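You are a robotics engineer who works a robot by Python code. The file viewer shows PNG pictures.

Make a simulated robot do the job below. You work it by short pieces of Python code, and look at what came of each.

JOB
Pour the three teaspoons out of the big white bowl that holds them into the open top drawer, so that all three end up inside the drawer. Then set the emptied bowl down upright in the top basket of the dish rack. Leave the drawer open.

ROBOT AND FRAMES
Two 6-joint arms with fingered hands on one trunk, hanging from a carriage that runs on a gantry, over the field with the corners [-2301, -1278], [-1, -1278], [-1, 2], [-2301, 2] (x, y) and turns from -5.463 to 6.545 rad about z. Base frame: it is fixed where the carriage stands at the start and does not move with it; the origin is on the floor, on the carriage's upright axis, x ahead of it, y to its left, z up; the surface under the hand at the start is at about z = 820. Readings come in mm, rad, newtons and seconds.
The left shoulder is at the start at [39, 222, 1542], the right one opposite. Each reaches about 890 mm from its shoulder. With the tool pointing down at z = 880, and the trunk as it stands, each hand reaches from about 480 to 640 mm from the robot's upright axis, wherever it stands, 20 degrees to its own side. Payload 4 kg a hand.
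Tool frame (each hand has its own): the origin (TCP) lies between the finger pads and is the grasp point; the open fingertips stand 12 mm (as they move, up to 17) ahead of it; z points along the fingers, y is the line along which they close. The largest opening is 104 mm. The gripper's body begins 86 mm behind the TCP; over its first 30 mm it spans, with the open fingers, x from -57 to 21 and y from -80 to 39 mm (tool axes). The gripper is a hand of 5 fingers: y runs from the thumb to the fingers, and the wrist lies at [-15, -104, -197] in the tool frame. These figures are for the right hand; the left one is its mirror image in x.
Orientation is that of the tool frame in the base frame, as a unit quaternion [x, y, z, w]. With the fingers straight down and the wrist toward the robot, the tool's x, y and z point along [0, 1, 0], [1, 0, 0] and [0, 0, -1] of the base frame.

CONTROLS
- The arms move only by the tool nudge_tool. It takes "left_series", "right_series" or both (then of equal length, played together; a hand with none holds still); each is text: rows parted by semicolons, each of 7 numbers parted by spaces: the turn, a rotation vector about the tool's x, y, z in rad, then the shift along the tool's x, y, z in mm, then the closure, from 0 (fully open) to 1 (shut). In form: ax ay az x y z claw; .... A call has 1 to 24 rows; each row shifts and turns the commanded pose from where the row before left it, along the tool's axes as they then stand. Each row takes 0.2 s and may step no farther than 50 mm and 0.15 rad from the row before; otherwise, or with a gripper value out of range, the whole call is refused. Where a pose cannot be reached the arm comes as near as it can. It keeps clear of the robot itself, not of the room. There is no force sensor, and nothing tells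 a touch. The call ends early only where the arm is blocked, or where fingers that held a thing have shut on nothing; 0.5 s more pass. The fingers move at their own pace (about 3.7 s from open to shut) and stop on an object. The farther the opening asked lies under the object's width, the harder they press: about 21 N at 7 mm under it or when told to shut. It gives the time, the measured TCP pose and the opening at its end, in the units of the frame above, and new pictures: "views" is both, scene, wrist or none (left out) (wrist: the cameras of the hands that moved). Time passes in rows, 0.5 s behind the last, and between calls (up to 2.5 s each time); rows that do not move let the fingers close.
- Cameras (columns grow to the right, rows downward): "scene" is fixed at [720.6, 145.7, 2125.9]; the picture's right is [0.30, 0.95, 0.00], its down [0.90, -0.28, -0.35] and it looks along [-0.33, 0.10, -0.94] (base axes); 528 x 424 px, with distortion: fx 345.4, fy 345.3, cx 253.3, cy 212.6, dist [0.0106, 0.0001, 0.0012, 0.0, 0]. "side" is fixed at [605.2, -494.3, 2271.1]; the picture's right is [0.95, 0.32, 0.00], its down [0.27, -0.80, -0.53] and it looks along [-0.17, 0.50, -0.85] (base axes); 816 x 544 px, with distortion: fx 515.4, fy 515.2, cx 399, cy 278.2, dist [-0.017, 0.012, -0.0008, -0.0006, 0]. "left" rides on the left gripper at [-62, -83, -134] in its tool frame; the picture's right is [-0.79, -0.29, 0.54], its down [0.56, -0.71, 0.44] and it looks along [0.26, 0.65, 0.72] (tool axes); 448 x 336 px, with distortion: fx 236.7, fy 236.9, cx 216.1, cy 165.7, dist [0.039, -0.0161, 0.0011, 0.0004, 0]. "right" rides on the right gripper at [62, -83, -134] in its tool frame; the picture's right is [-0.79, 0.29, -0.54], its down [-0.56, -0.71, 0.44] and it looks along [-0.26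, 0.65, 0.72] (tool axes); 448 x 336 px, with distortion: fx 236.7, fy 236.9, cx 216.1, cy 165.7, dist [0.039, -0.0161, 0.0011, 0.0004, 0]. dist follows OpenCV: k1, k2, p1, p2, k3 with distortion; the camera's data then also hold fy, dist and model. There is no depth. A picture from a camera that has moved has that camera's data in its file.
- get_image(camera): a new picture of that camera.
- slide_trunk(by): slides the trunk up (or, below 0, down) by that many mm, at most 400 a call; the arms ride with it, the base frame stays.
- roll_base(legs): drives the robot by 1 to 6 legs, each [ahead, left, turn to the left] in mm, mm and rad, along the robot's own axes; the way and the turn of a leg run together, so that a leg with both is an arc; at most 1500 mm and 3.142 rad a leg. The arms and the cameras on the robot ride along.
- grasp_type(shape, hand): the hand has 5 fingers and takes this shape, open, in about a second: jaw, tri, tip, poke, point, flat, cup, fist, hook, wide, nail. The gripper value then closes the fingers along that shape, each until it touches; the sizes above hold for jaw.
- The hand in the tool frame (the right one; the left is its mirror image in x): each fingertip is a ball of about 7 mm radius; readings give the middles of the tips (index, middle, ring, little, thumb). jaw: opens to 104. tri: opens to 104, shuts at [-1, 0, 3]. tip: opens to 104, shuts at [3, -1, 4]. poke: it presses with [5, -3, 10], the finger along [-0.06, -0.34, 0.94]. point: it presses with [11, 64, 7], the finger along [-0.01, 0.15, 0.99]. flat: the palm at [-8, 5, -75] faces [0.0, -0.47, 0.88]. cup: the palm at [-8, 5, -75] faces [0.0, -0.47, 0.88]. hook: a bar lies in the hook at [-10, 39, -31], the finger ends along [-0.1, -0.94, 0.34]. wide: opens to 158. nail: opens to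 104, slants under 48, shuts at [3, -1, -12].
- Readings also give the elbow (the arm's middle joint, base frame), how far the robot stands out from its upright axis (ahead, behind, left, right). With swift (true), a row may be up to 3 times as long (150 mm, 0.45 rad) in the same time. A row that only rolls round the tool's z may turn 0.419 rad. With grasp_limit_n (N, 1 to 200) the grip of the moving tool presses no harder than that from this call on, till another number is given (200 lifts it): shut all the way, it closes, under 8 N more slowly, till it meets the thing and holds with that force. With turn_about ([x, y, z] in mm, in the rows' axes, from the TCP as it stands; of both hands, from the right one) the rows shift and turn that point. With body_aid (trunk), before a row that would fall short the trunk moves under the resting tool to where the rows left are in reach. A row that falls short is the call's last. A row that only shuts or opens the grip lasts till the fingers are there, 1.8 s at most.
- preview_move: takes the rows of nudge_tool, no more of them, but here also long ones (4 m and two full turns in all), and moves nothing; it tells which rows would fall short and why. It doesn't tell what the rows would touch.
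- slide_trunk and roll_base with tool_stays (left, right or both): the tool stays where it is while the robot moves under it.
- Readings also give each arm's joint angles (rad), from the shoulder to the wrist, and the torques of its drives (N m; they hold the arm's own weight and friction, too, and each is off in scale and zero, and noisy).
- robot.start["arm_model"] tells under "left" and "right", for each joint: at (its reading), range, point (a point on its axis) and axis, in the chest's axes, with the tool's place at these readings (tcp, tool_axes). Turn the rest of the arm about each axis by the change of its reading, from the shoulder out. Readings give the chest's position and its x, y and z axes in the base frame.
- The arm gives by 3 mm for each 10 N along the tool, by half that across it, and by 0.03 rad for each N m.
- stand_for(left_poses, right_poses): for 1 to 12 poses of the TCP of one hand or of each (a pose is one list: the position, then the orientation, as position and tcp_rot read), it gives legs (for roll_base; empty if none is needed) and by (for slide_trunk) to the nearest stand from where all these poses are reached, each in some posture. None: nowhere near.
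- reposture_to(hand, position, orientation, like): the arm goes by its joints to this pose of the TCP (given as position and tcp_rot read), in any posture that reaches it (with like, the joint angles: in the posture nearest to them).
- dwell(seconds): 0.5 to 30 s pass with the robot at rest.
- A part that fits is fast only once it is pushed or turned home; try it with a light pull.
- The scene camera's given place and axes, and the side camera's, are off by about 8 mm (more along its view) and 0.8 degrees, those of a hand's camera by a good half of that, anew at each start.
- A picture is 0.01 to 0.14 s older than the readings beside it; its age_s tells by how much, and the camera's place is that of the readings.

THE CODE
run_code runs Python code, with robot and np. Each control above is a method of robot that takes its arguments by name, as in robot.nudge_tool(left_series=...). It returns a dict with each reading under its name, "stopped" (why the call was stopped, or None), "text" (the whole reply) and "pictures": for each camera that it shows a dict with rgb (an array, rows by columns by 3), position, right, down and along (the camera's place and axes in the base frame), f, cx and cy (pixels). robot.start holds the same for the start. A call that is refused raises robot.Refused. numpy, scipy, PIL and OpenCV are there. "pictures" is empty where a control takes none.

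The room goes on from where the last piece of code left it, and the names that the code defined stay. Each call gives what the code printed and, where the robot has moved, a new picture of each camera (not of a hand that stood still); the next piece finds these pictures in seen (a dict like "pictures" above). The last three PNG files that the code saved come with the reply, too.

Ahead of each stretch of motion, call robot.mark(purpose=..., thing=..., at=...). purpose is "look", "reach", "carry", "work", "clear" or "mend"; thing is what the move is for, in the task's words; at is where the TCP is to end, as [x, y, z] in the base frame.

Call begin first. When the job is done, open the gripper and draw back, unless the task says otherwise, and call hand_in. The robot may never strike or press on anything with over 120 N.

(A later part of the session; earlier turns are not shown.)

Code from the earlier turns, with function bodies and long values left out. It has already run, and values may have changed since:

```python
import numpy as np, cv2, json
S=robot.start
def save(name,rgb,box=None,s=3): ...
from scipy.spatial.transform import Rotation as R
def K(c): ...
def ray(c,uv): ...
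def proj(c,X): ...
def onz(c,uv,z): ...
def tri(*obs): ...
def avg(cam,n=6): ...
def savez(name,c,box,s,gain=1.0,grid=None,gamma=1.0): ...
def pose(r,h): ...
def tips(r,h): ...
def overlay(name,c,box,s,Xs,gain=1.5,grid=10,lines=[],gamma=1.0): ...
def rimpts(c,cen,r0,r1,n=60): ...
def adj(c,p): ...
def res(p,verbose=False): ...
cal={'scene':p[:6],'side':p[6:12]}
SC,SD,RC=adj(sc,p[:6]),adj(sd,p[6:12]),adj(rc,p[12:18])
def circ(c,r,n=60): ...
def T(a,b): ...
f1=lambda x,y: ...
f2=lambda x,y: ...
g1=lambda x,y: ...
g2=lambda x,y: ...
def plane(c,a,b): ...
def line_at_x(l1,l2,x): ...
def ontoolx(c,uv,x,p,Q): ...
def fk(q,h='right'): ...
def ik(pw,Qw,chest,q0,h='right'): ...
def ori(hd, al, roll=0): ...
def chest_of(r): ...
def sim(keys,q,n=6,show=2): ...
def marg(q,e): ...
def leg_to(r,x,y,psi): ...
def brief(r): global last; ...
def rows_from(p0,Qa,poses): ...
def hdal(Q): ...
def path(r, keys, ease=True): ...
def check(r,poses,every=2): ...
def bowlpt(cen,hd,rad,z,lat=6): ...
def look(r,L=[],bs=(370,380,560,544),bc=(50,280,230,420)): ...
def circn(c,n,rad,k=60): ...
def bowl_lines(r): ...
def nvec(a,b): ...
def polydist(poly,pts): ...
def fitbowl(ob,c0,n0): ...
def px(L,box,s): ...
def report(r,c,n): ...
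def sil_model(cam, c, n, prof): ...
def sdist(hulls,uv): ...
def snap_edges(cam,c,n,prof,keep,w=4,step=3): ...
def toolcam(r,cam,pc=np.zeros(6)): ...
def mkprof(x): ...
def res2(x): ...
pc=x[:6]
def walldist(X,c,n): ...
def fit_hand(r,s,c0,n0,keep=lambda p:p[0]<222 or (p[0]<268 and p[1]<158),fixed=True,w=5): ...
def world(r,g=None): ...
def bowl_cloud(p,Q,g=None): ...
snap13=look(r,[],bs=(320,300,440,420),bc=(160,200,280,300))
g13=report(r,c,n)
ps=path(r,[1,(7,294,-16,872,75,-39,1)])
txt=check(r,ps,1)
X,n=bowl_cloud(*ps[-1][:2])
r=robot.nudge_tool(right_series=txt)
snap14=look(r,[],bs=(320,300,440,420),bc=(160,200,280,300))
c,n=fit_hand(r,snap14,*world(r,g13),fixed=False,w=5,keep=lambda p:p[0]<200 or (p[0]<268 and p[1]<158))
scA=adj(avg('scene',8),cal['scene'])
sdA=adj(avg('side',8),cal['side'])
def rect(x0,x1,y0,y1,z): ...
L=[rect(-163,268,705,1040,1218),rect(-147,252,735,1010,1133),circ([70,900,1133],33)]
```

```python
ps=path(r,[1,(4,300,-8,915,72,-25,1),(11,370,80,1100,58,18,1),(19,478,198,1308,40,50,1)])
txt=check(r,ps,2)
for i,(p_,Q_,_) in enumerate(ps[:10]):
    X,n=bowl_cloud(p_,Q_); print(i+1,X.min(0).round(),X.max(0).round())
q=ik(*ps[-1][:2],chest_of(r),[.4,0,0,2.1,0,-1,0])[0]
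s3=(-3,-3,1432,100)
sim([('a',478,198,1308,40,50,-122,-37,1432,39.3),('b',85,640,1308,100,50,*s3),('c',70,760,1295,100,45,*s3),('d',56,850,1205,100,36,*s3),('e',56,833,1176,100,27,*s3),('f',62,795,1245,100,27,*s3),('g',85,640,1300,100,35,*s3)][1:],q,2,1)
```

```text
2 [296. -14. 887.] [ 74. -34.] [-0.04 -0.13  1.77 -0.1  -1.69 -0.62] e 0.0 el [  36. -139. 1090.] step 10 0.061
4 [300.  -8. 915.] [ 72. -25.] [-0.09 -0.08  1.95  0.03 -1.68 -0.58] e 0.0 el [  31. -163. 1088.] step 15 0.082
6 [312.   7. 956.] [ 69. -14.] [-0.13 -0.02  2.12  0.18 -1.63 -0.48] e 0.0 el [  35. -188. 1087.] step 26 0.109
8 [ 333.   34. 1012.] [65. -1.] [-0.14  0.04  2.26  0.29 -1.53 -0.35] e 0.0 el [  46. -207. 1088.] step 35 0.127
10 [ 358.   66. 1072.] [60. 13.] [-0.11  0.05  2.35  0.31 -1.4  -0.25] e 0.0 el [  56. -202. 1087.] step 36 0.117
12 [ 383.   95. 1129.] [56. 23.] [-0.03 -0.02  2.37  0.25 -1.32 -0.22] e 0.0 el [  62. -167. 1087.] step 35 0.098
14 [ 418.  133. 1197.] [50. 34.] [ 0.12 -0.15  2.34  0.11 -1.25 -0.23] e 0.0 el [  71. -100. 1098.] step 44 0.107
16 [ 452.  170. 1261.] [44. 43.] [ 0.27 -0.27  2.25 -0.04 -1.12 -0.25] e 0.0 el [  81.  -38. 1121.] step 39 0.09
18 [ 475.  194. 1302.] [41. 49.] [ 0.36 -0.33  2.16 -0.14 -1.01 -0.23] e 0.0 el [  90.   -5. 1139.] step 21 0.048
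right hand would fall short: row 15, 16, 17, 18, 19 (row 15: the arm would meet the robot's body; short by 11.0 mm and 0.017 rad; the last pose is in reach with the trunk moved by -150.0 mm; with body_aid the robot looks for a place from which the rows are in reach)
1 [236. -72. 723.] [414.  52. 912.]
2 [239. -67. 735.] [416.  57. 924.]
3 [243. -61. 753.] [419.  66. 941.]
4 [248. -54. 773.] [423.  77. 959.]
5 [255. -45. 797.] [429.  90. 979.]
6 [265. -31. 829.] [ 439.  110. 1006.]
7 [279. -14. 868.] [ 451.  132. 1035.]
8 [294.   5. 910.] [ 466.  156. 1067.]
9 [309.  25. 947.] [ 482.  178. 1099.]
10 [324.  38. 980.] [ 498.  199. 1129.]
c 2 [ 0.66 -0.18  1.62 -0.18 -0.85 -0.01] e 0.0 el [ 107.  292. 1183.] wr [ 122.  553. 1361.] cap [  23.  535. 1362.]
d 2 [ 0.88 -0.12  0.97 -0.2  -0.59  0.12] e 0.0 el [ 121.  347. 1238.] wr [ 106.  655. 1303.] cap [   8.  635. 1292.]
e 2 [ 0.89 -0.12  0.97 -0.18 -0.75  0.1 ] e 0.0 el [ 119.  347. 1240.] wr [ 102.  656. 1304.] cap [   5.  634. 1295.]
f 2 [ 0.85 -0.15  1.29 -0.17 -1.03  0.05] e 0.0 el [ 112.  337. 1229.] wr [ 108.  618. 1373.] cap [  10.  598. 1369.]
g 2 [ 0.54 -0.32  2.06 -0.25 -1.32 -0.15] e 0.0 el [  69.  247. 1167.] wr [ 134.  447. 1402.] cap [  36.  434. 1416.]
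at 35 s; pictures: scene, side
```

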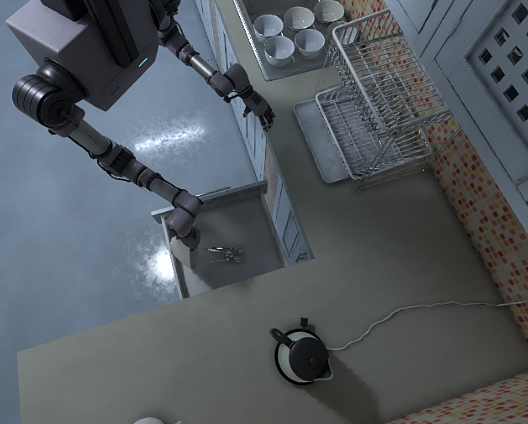

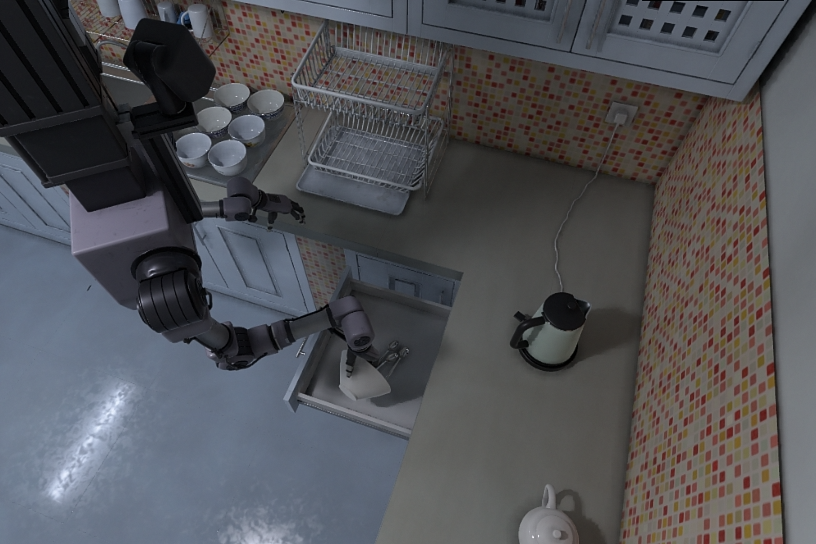

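```python
ps=path(r,[1,(4,303,-12,915,72,-25,1),(11,400,35,1100,55,18,1),(19,536,89,1308,30,50,1)])
txt=check(r,ps,3)
for i,(p_,Q_,_) in enumerate(ps[:9]):
    X,n=bowl_cloud(p_,Q_); print(i+1,X.min(0).round(),X.max(0).round())
q=ik(*ps[-1][:2],chest_of(r),[.4,0,0,2.1,0,-1,0])[0]
s3=(-3,-3,1432,110)
sim([('b',95,660,1308,100,50,*s3),('c',75,770,1295,100,45,*s3),('d',56,850,1205,100,36,*s3),('e',56,833,1176,100,27,*s3),('f',62,795,1245,100,27,*s3),('g',110,640,1300,100,35,*s3)],q,2,1)
```

```text
3 [300. -14. 900.] [ 73. -30.] [-0.07 -0.1   1.86 -0.02 -1.69 -0.6 ] e 0.0 el [  35. -153. 1089.] step 14 0.08
6 [320.  -4. 956.] [ 69. -14.] [-0.14  0.04  2.12  0.23 -1.62 -0.44] e 0.0 el [  46. -207. 1088.] step 26 0.11
9 [ 367.   19. 1042.] [61.  6.] [-0.18  0.28  2.32  0.43 -1.35 -0.14] e 0.0 el [  86. -276. 1101.] step 36 0.129
12 [ 418.   42. 1129.] [52. 23.] [-0.14  0.36  2.38  0.35 -1.14  0.09] e 0.0 el [ 116. -286. 1109.] step 35 0.105
15 [ 483.   69. 1230.] [40. 39.] [ 0.09  0.22  2.33  0.09 -1.09  0.17] e 0.0 el [ 145. -205. 1101.] step 41 0.114
18 [ 532.   87. 1302.] [31. 49.] [ 0.29  0.09  2.21 -0.14 -1.01  0.17] e 0.0 el [ 168. -128. 1112.] step 21 0.055
every row is in reach
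1 [236. -72. 723.] [414.  51. 912.]
2 [240. -68. 735.] [417.  56. 924.]
3 [245. -63. 753.] [421.  64. 941.]
4 [251. -58. 773.] [426.  73. 959.]
5 [260. -52. 797.] [434.  84. 979.]
6 [274. -42. 829.] [ 447.   99. 1006.]
7 [292. -31. 868.] [ 464.  116. 1035.]
8 [312. -19. 910.] [ 483.  132. 1067.]
9 [333.  -7. 947.] [ 504.  147. 1099.]
c 2 [ 0.57  0.1   1.76 -0.14 -0.91  0.18] e 0.0 el [ 153.  320. 1160.] wr [ 127.  563. 1361.] cap [  30.  543. 1343.]
d 2 [ 0.74  0.09  1.24 -0.14 -0.71  0.2 ] e 0.0 el [ 136.  359. 1198.] wr [ 106.  655. 1303.] cap [  10.  632. 1284.]
e 2 [ 0.74  0.08  1.24 -0.1  -0.87  0.17] e 0.0 el [ 133.  359. 1199.] wr [ 102.  656. 1304.] cap [   7.  631. 1289.]
f 2 [ 0.73  0.08  1.51 -0.09 -1.14  0.15] e 0.0 el [ 134.  357. 1197.] wr [ 108.  618. 1373.] cap [  12.  594. 1360.]
g 2 [ 0.42  0.13  2.25 -0.08 -1.43  0.16] e 0.0 el [ 177.  282. 1132.] wr [ 159.  447. 1402.] cap [  63.  425. 1387.]
at 35 s; pictures: scene, side
```

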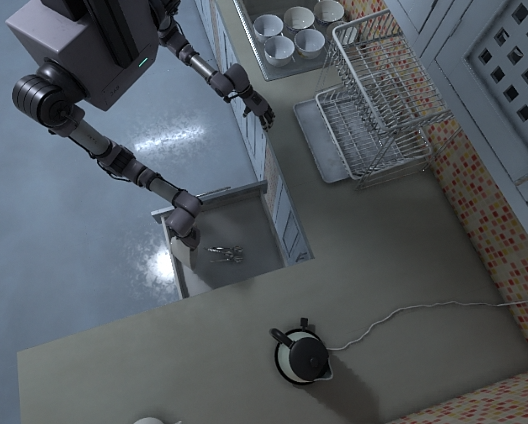

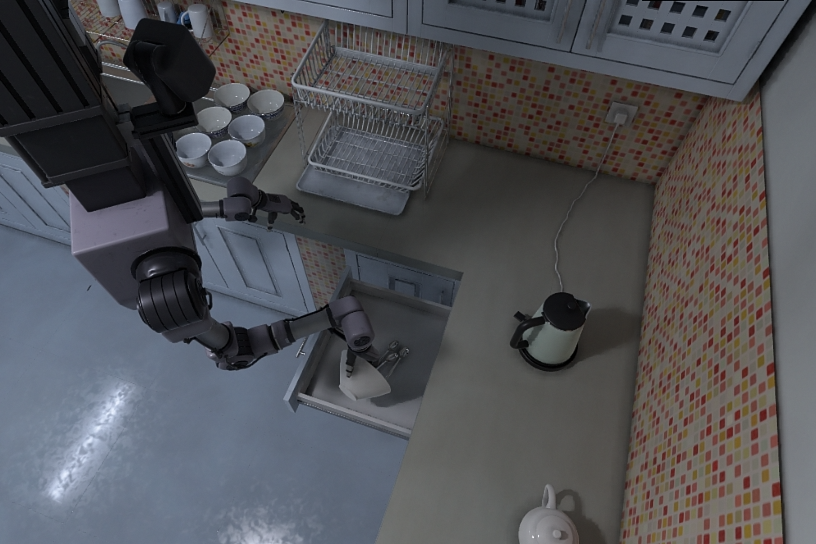

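```python
robot.mark(purpose='carry',thing='emptied bowl to the top basket of the dish rack',at=[56,835,1180])
r=robot.nudge_tool(right_series=txt); brief(r); print([k for k in r.keys() if k not in S])
R15=r; snap15=look(r,bowl_lines(r),bs=(330,170,560,400),bc=(130,230,330,424))
c,n=fit_hand(r,snap15,*world(r)); g15=report(r,c,n)
```

```text
stopped None
clock 39.5
right_position [536.5, 92.0, 1305.8]
right_tcp_rot [0.452, 0.787, 0.363, 0.209]
right_opening 0.3
right_fingertips [[6.4, 8.6, 2.8], [-9.6, 4.1, 3.8], [-25.8, 6.5, 0.2], [-45.9, 15.2, -12.9], [1.2, -6.1, 3.0]]
right_joint angles [0.314, 0.079, 0.0, 2.194, -0.15, -1.016, 0.162]
right_joint torques [15.49, 3.26, 0.77, 6.95, -0.97, 2.61, 0.08]
left_position [-116.2, 414.5, 870.2]
robot x, y, heading [-122.8, -37.9, 0.683]
chest position [-122.3, -36.6, 1432.3]
chest axes [[0.7735, 0.6338, -0.0004], [-0.6338, 0.7735, 0.0003], [0.0005, 0.0001, 1.0]]
["right joints allow a turn about the tool's z of"]
rms 0.88 79
centre [ 596.2  108.3 1343.1] n [ 0.116 -0.02   0.993] tilt 6.8 alpha_rel 54.7 side -4.4 low 1254.8
tips h [-38.8 -41.8 -36.5 -20.4 -50.5] r [52.7 50.8 53.7 65.9 58.8]
at 39 s; pictures: scene, right, side, a.png, b.png, c.png
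```

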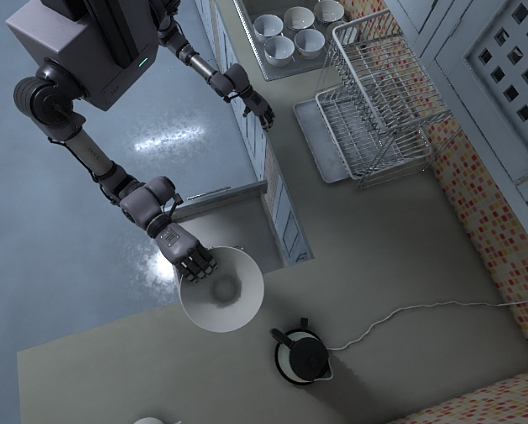

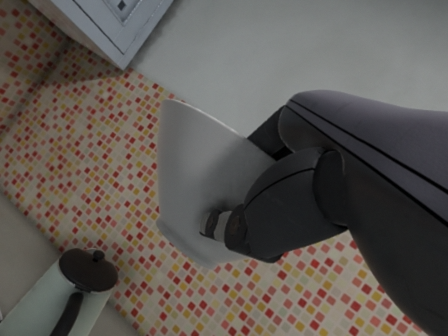

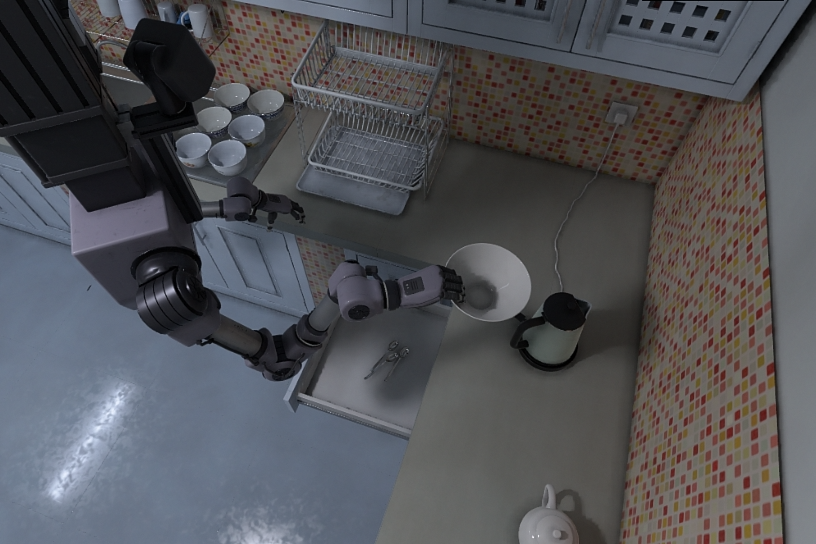

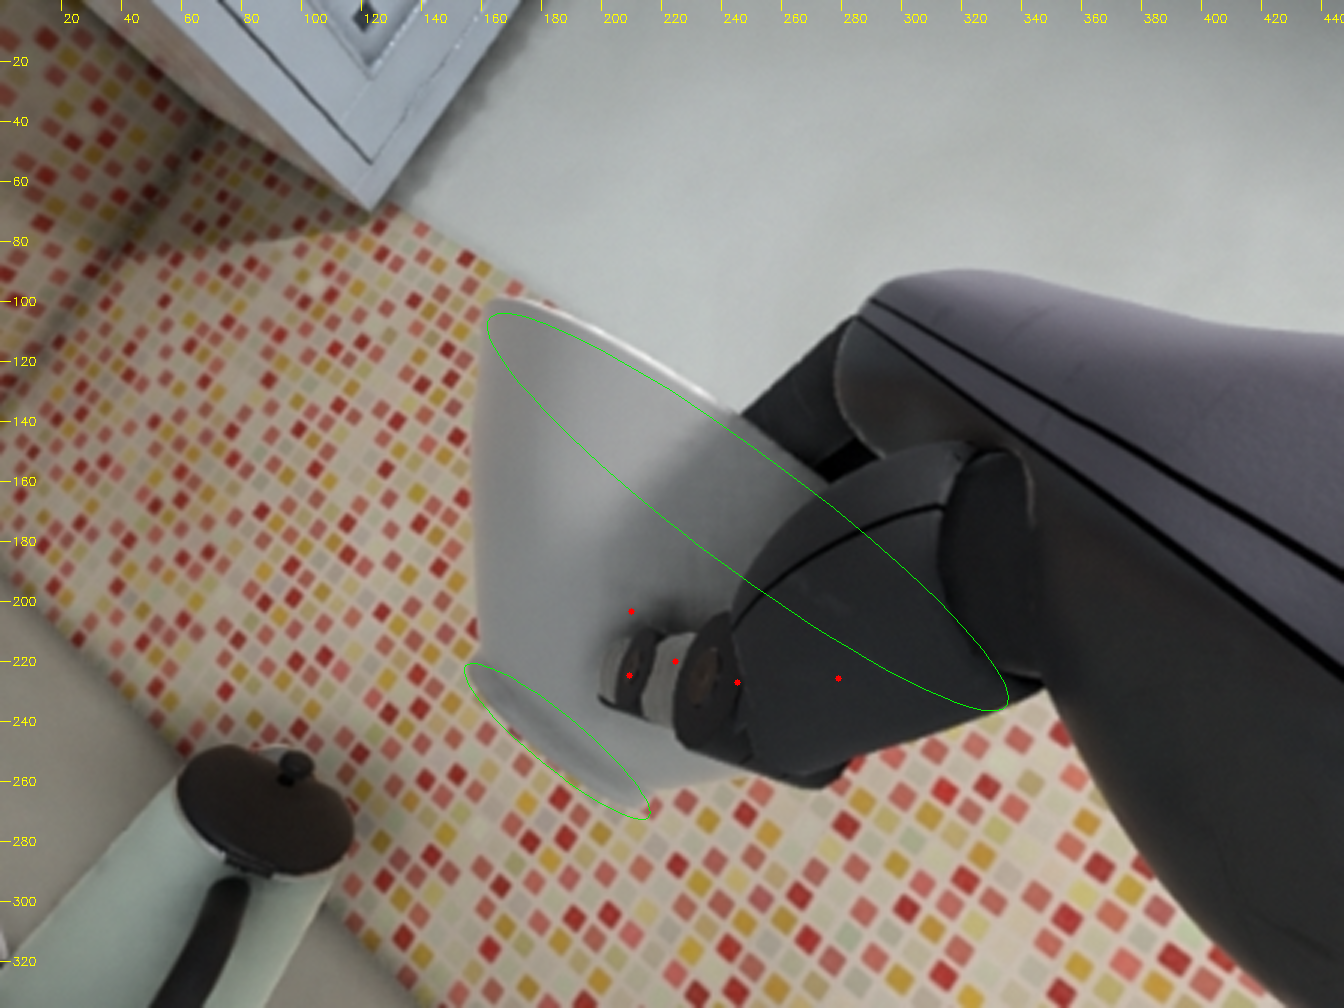

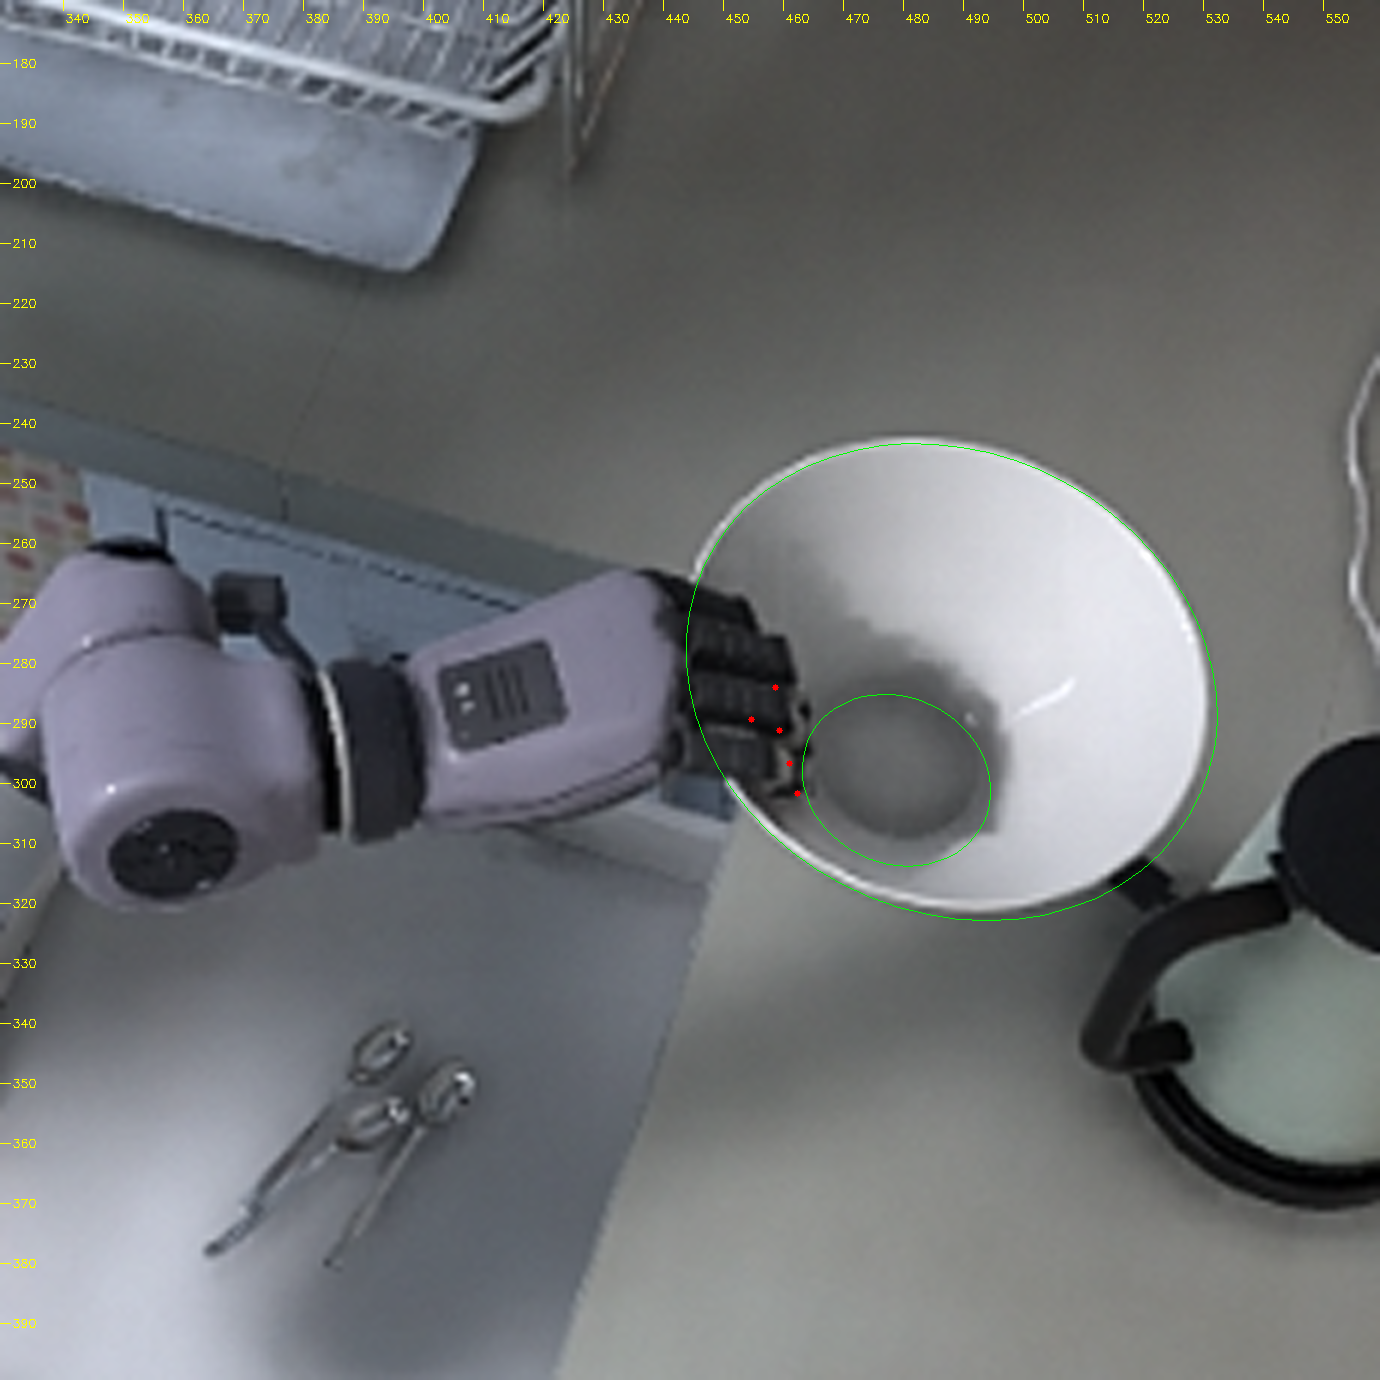

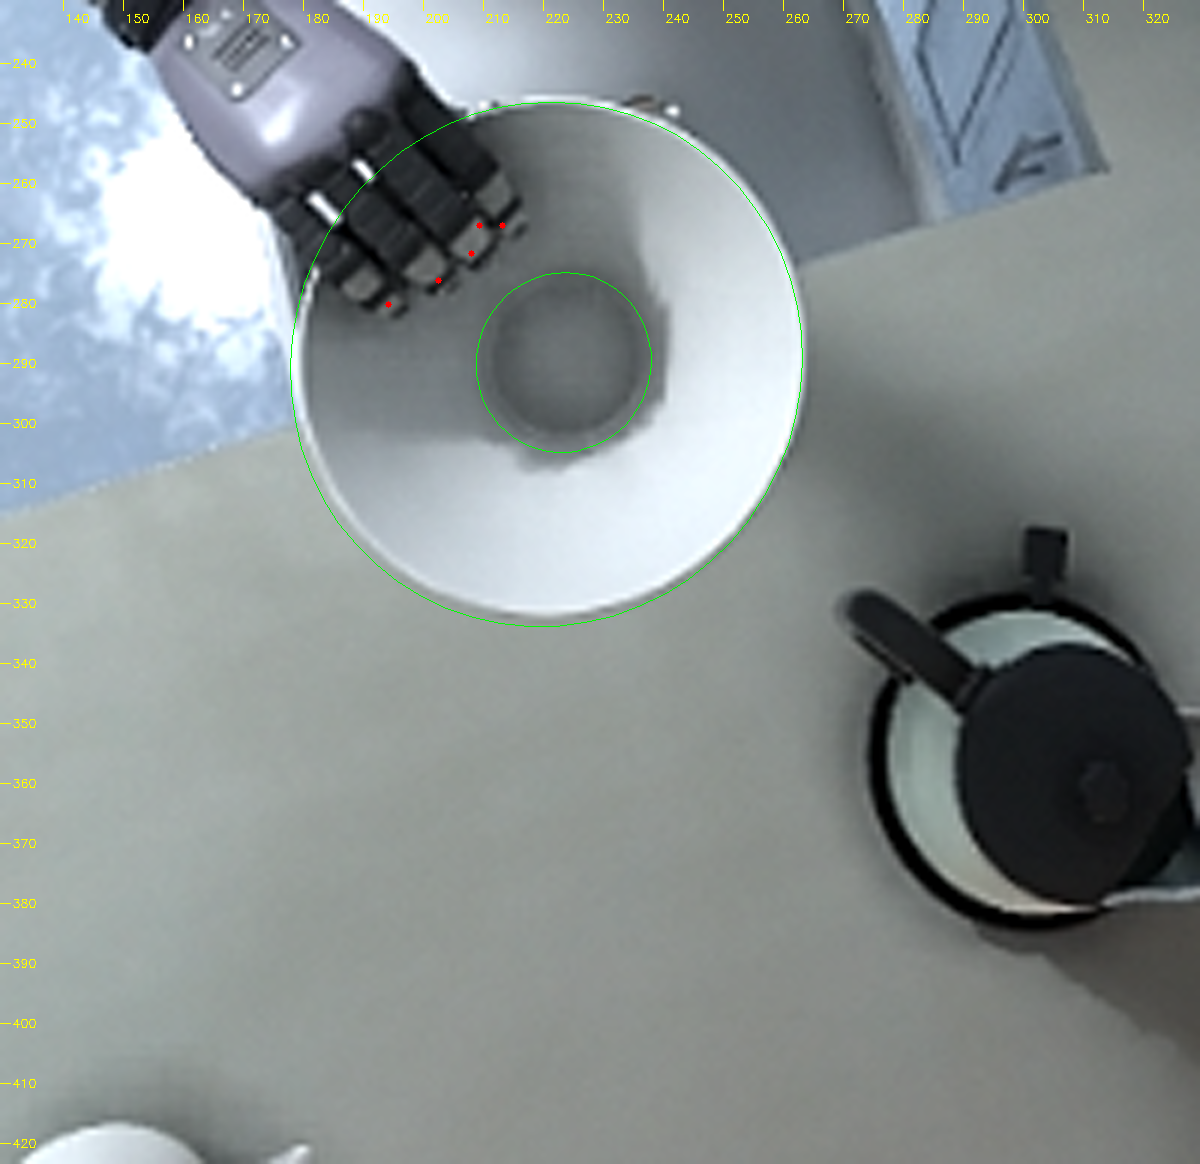

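```python
leg=leg_to(r,-4,-4,110); print(leg)
cp,ps_=chest_of(r); X,_=bowl_cloud(*pose(r,'right'),g15); Lh=tips(r,'left'); ok=True
for t in np.linspace(.1,1,10):
    th=leg[2]*t; d=R.from_euler('z',ps_+th/2).apply([leg[0]*t,leg[1]*t,0])*np.sinc(th/2/np.pi)
    f=lambda A:R.from_euler('z',th).apply(A-cp)+cp+d
    Y=f(X); over=Y[(Y[:,1]>695)&(Y[:,0]<305)]
    gap=(over[:,2]-(1225+.125*(over[:,1]-705))).min() if len(over) else 999; ok&=gap>18
    print((cp+d)[:2].round(),Y.mean(0).round(),round(gap),Y[:,2].max().round(),'left y',f(Lh)[:,1].max().round())
if ok:
    r=robot.roll_base(legs=[leg]); brief(r)
    R16=r; snap16=look(r,[rect(-163,268,705,1040,1218)[:2],rect(-147,252,735,1010,1133)],bs=(270,0,470,200),bc=(280,0,480,200))
```

```text
[66.9, -112.5, 1.2334]
[-110.  -40.] [ 580.  193. 1298.] 999 1354.0 left y 486.0
[-97. -42.] [ 559.  274. 1298.] 999 1354.0 left y 474.0
[-84. -43.] [ 528.  352. 1298.] 999 1354.0 left y 455.0
[-71. -42.] [ 488.  425. 1298.] 999 1354.0 left y 431.0
[-58. -39.] [ 439.  493. 1298.] 999 1354.0 left y 400.0
[-46. -35.] [ 382.  555. 1298.] 999 1354.0 left y 365.0
[-34. -29.] [ 318.  608. 1298.] 107 1354.0 left y 328.0
[-23. -22.] [ 248.  654. 1298.] 50 1354.0 left y 290.0
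[-13. -14.] [ 172.  691. 1298.] 28 1354.0 left y 251.0
[-4. -4.] [  93.  718. 1298.] 25 1354.0 left y 209.0
stopped None
clock 43.0
right_position [98.5, 659.5, 1305.9]
right_tcp_rot [-0.087, 0.904, 0.417, -0.035]
right_opening 0.1
right_fingertips [[6.4, 8.6, 2.8], [-9.6, 4.1, 3.8], [-25.8, 6.5, 0.2], [-45.9, 15.2, -12.9], [-0.5, -6.4, 3.4]]
right_joint angles [0.314, 0.079, 0.0, 2.192, -0.15, -1.014, 0.155]
right_joint torques [15.51, 3.49, 0.35, 7.44, -0.94, 2.48, 0.18]
left_position [-426.0, 153.0, 870.9]
robot x, y, heading [-2.0, -0.7, 1.908]
chest position [-3.5, -4.7, 1432.1]
chest axes [[-0.3356, 0.942, -0.0005], [-0.942, -0.3356, 0.0003], [0.0001, 0.0006, 1.0]]
at 43 s; pictures: scene, right, left, side, a.png, b.png, c.png
```

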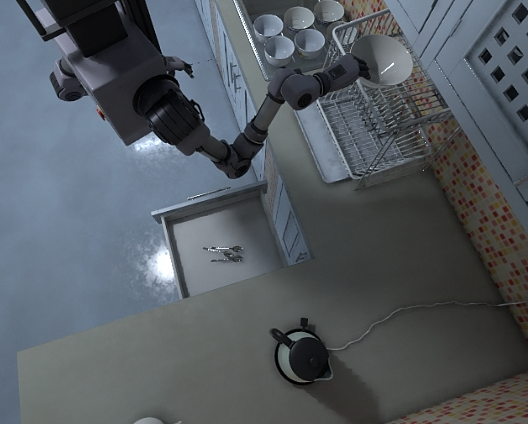

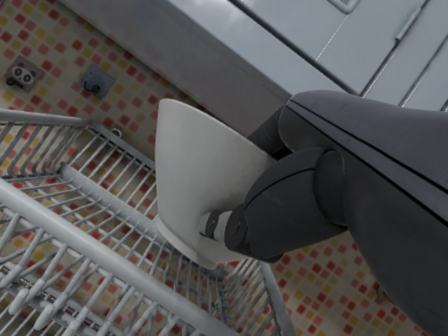

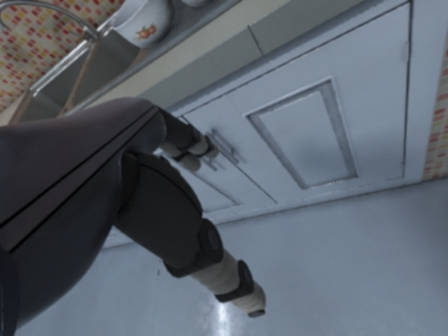

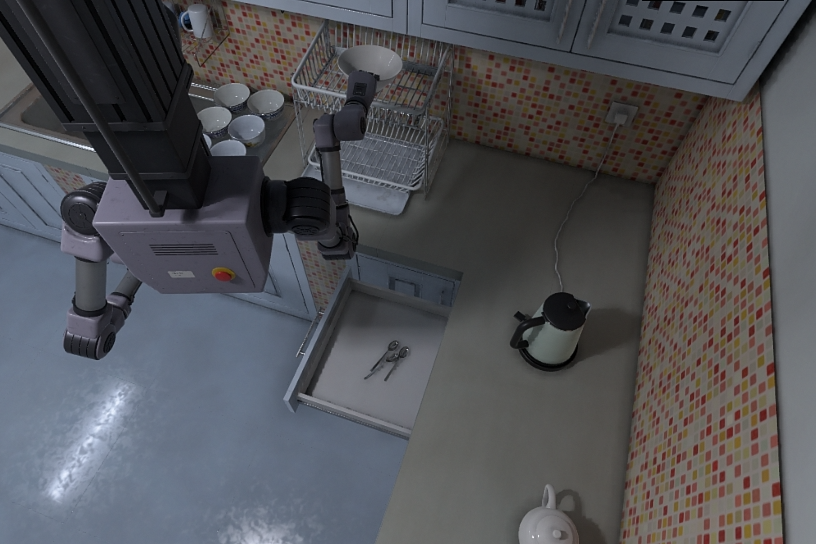

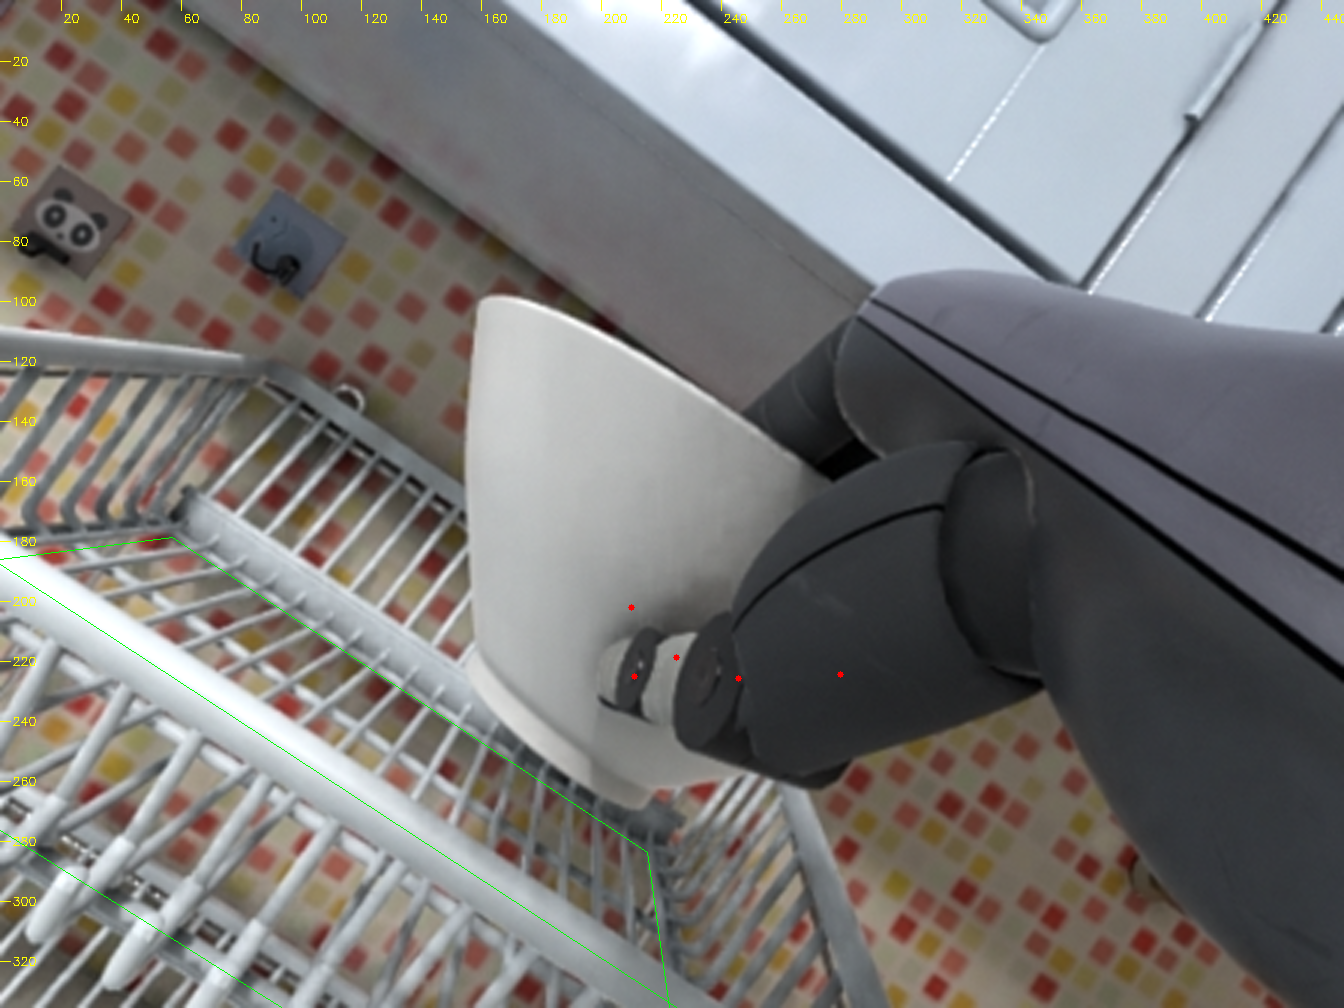

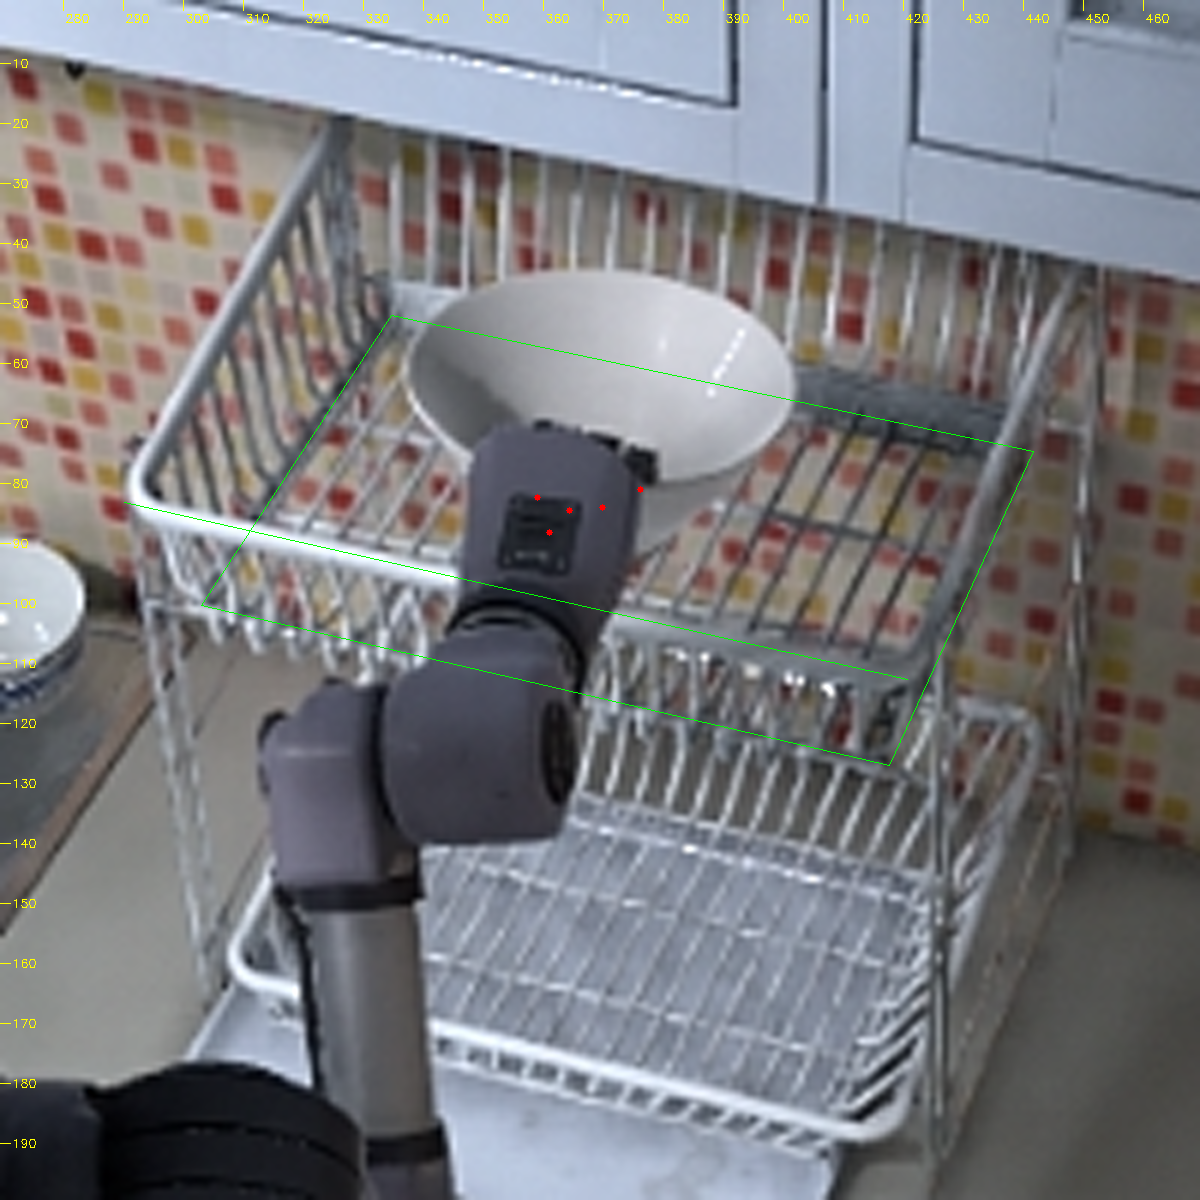

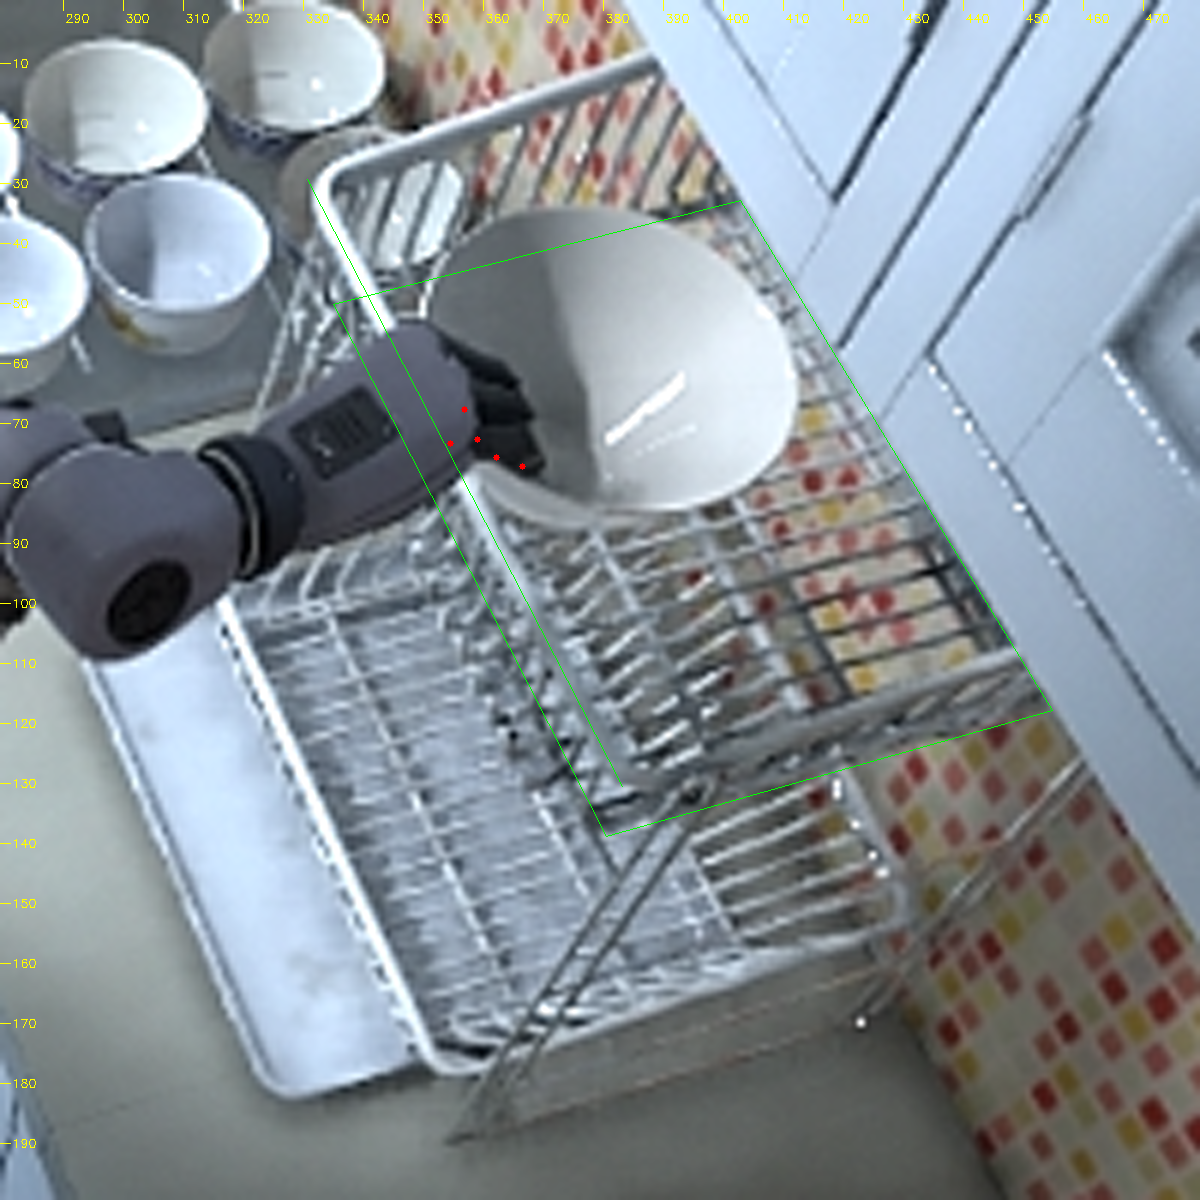

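```python
cm=toolcam(r,snap16['right'],pc); h3=lambda x,y:(x/3-.5,y/3-.5)
s8=lambda x,y:(x/8+314.5,y/8-.5); d8=lambda x,y:(x/8+281.5,y/8+9.5)
def xline(*ls):
    # line along x: (y,z) from viewing planes
    out=[]
    for xx in(-60,100):
        A=np.array([l[0][1:] for l in ls]); b=np.array([l[1]-l[0][0]*xx for l in ls]); s=np.linalg.lstsq(A,b,rcond=None)[0]; out.append((s.round(1),(A@s-b).round(1)))
    return out
print('front rim',xline(plane(cm,h3(0,567),h3(650,1005)),plane(SC,s8(160,295),s8(535,1005)),plane(SD,d8(130,600),d8(1040,815))))
print('mid',xline(plane(cm,h3(80,575),h3(410,795))if 0 else plane(SD,g2(330,428),g2(915,555)),plane(SC,g1(605,265),g1(845,690))))
print('cab',xline(plane(cm,h3(500,0),h3(880,288)),plane(SC,g1(660,55),g1(1198,925))))
print('band top',xline(plane(cm,h3(200,495),h3(460,672)),plane(SD,d8(430,294),d8(1240,462))))
print('back wire',xline(plane(cm,h3(180,535),h3(470,730)),plane(SD,d8(440,366),d8(1220,527)),plane(SC,s8(712,310),s8(1040,860))))
c,n=fit_hand(r,snap16,*world(r,g15),fixed=False); g16=report(r,c,n)
Lm=[np.array([(-147,y,1133),(252,y,1133)],float) for y in(812,908,1000)]
overlay('a.png',cm,(0,100,300,336),5,[],1.4,10,Lm)
savez('b.png',cm,(0,100,300,336),5,1.4,10)
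print('back rim at y=1035',[ (lambda o,d:(o+d*(1035-o[1])/d[1]).round())(*ray(cm,h3(*uv))) for uv in((275,372),(460,502))])
```

```text
front rim [(array([ 706.5, 1217.2]), array([ 0. ,  0. , -0.1])), (array([ 709.7, 1213.3]), array([ 0.3,  0.3, -0.5]))]
mid [(array([ 909.1, 1130.1]), array([0., 0.])), (array([ 905.3, 1133.6]), array([-0.,  0.]))]
cab [(array([ 744.5, 1441.6]), array([0., 0.])), (array([ 743.8, 1442.8]), array([0., 0.]))]
band top [(array([ 984.5, 1175.8]), array([-0., -0.])), (array([ 987.5, 1174. ]), array([ 0., -0.]))]
back wire [(array([ 986.6, 1145. ]), array([ 1.9, -4.4,  2.6])), (array([ 985.8, 1145.3]), array([ 1.4, -3.2,  1.9]))]
rms 0.54 112
centre [ 103.3  722.4 1345.3] n [0.039 0.086 0.996] tilt 5.4 alpha_rel 53.9 side -3.6 low 1257.5
tips h [-39.9 -43.1 -38.  -22.  -51.9] r [54.5 52.4 54.9 66.6 60.2]
back rim at y=1035 [array([-168., 1035., 1262.]), array([  -8., 1035., 1262.])]
at 43 s; pictures: a.png, b.png
```

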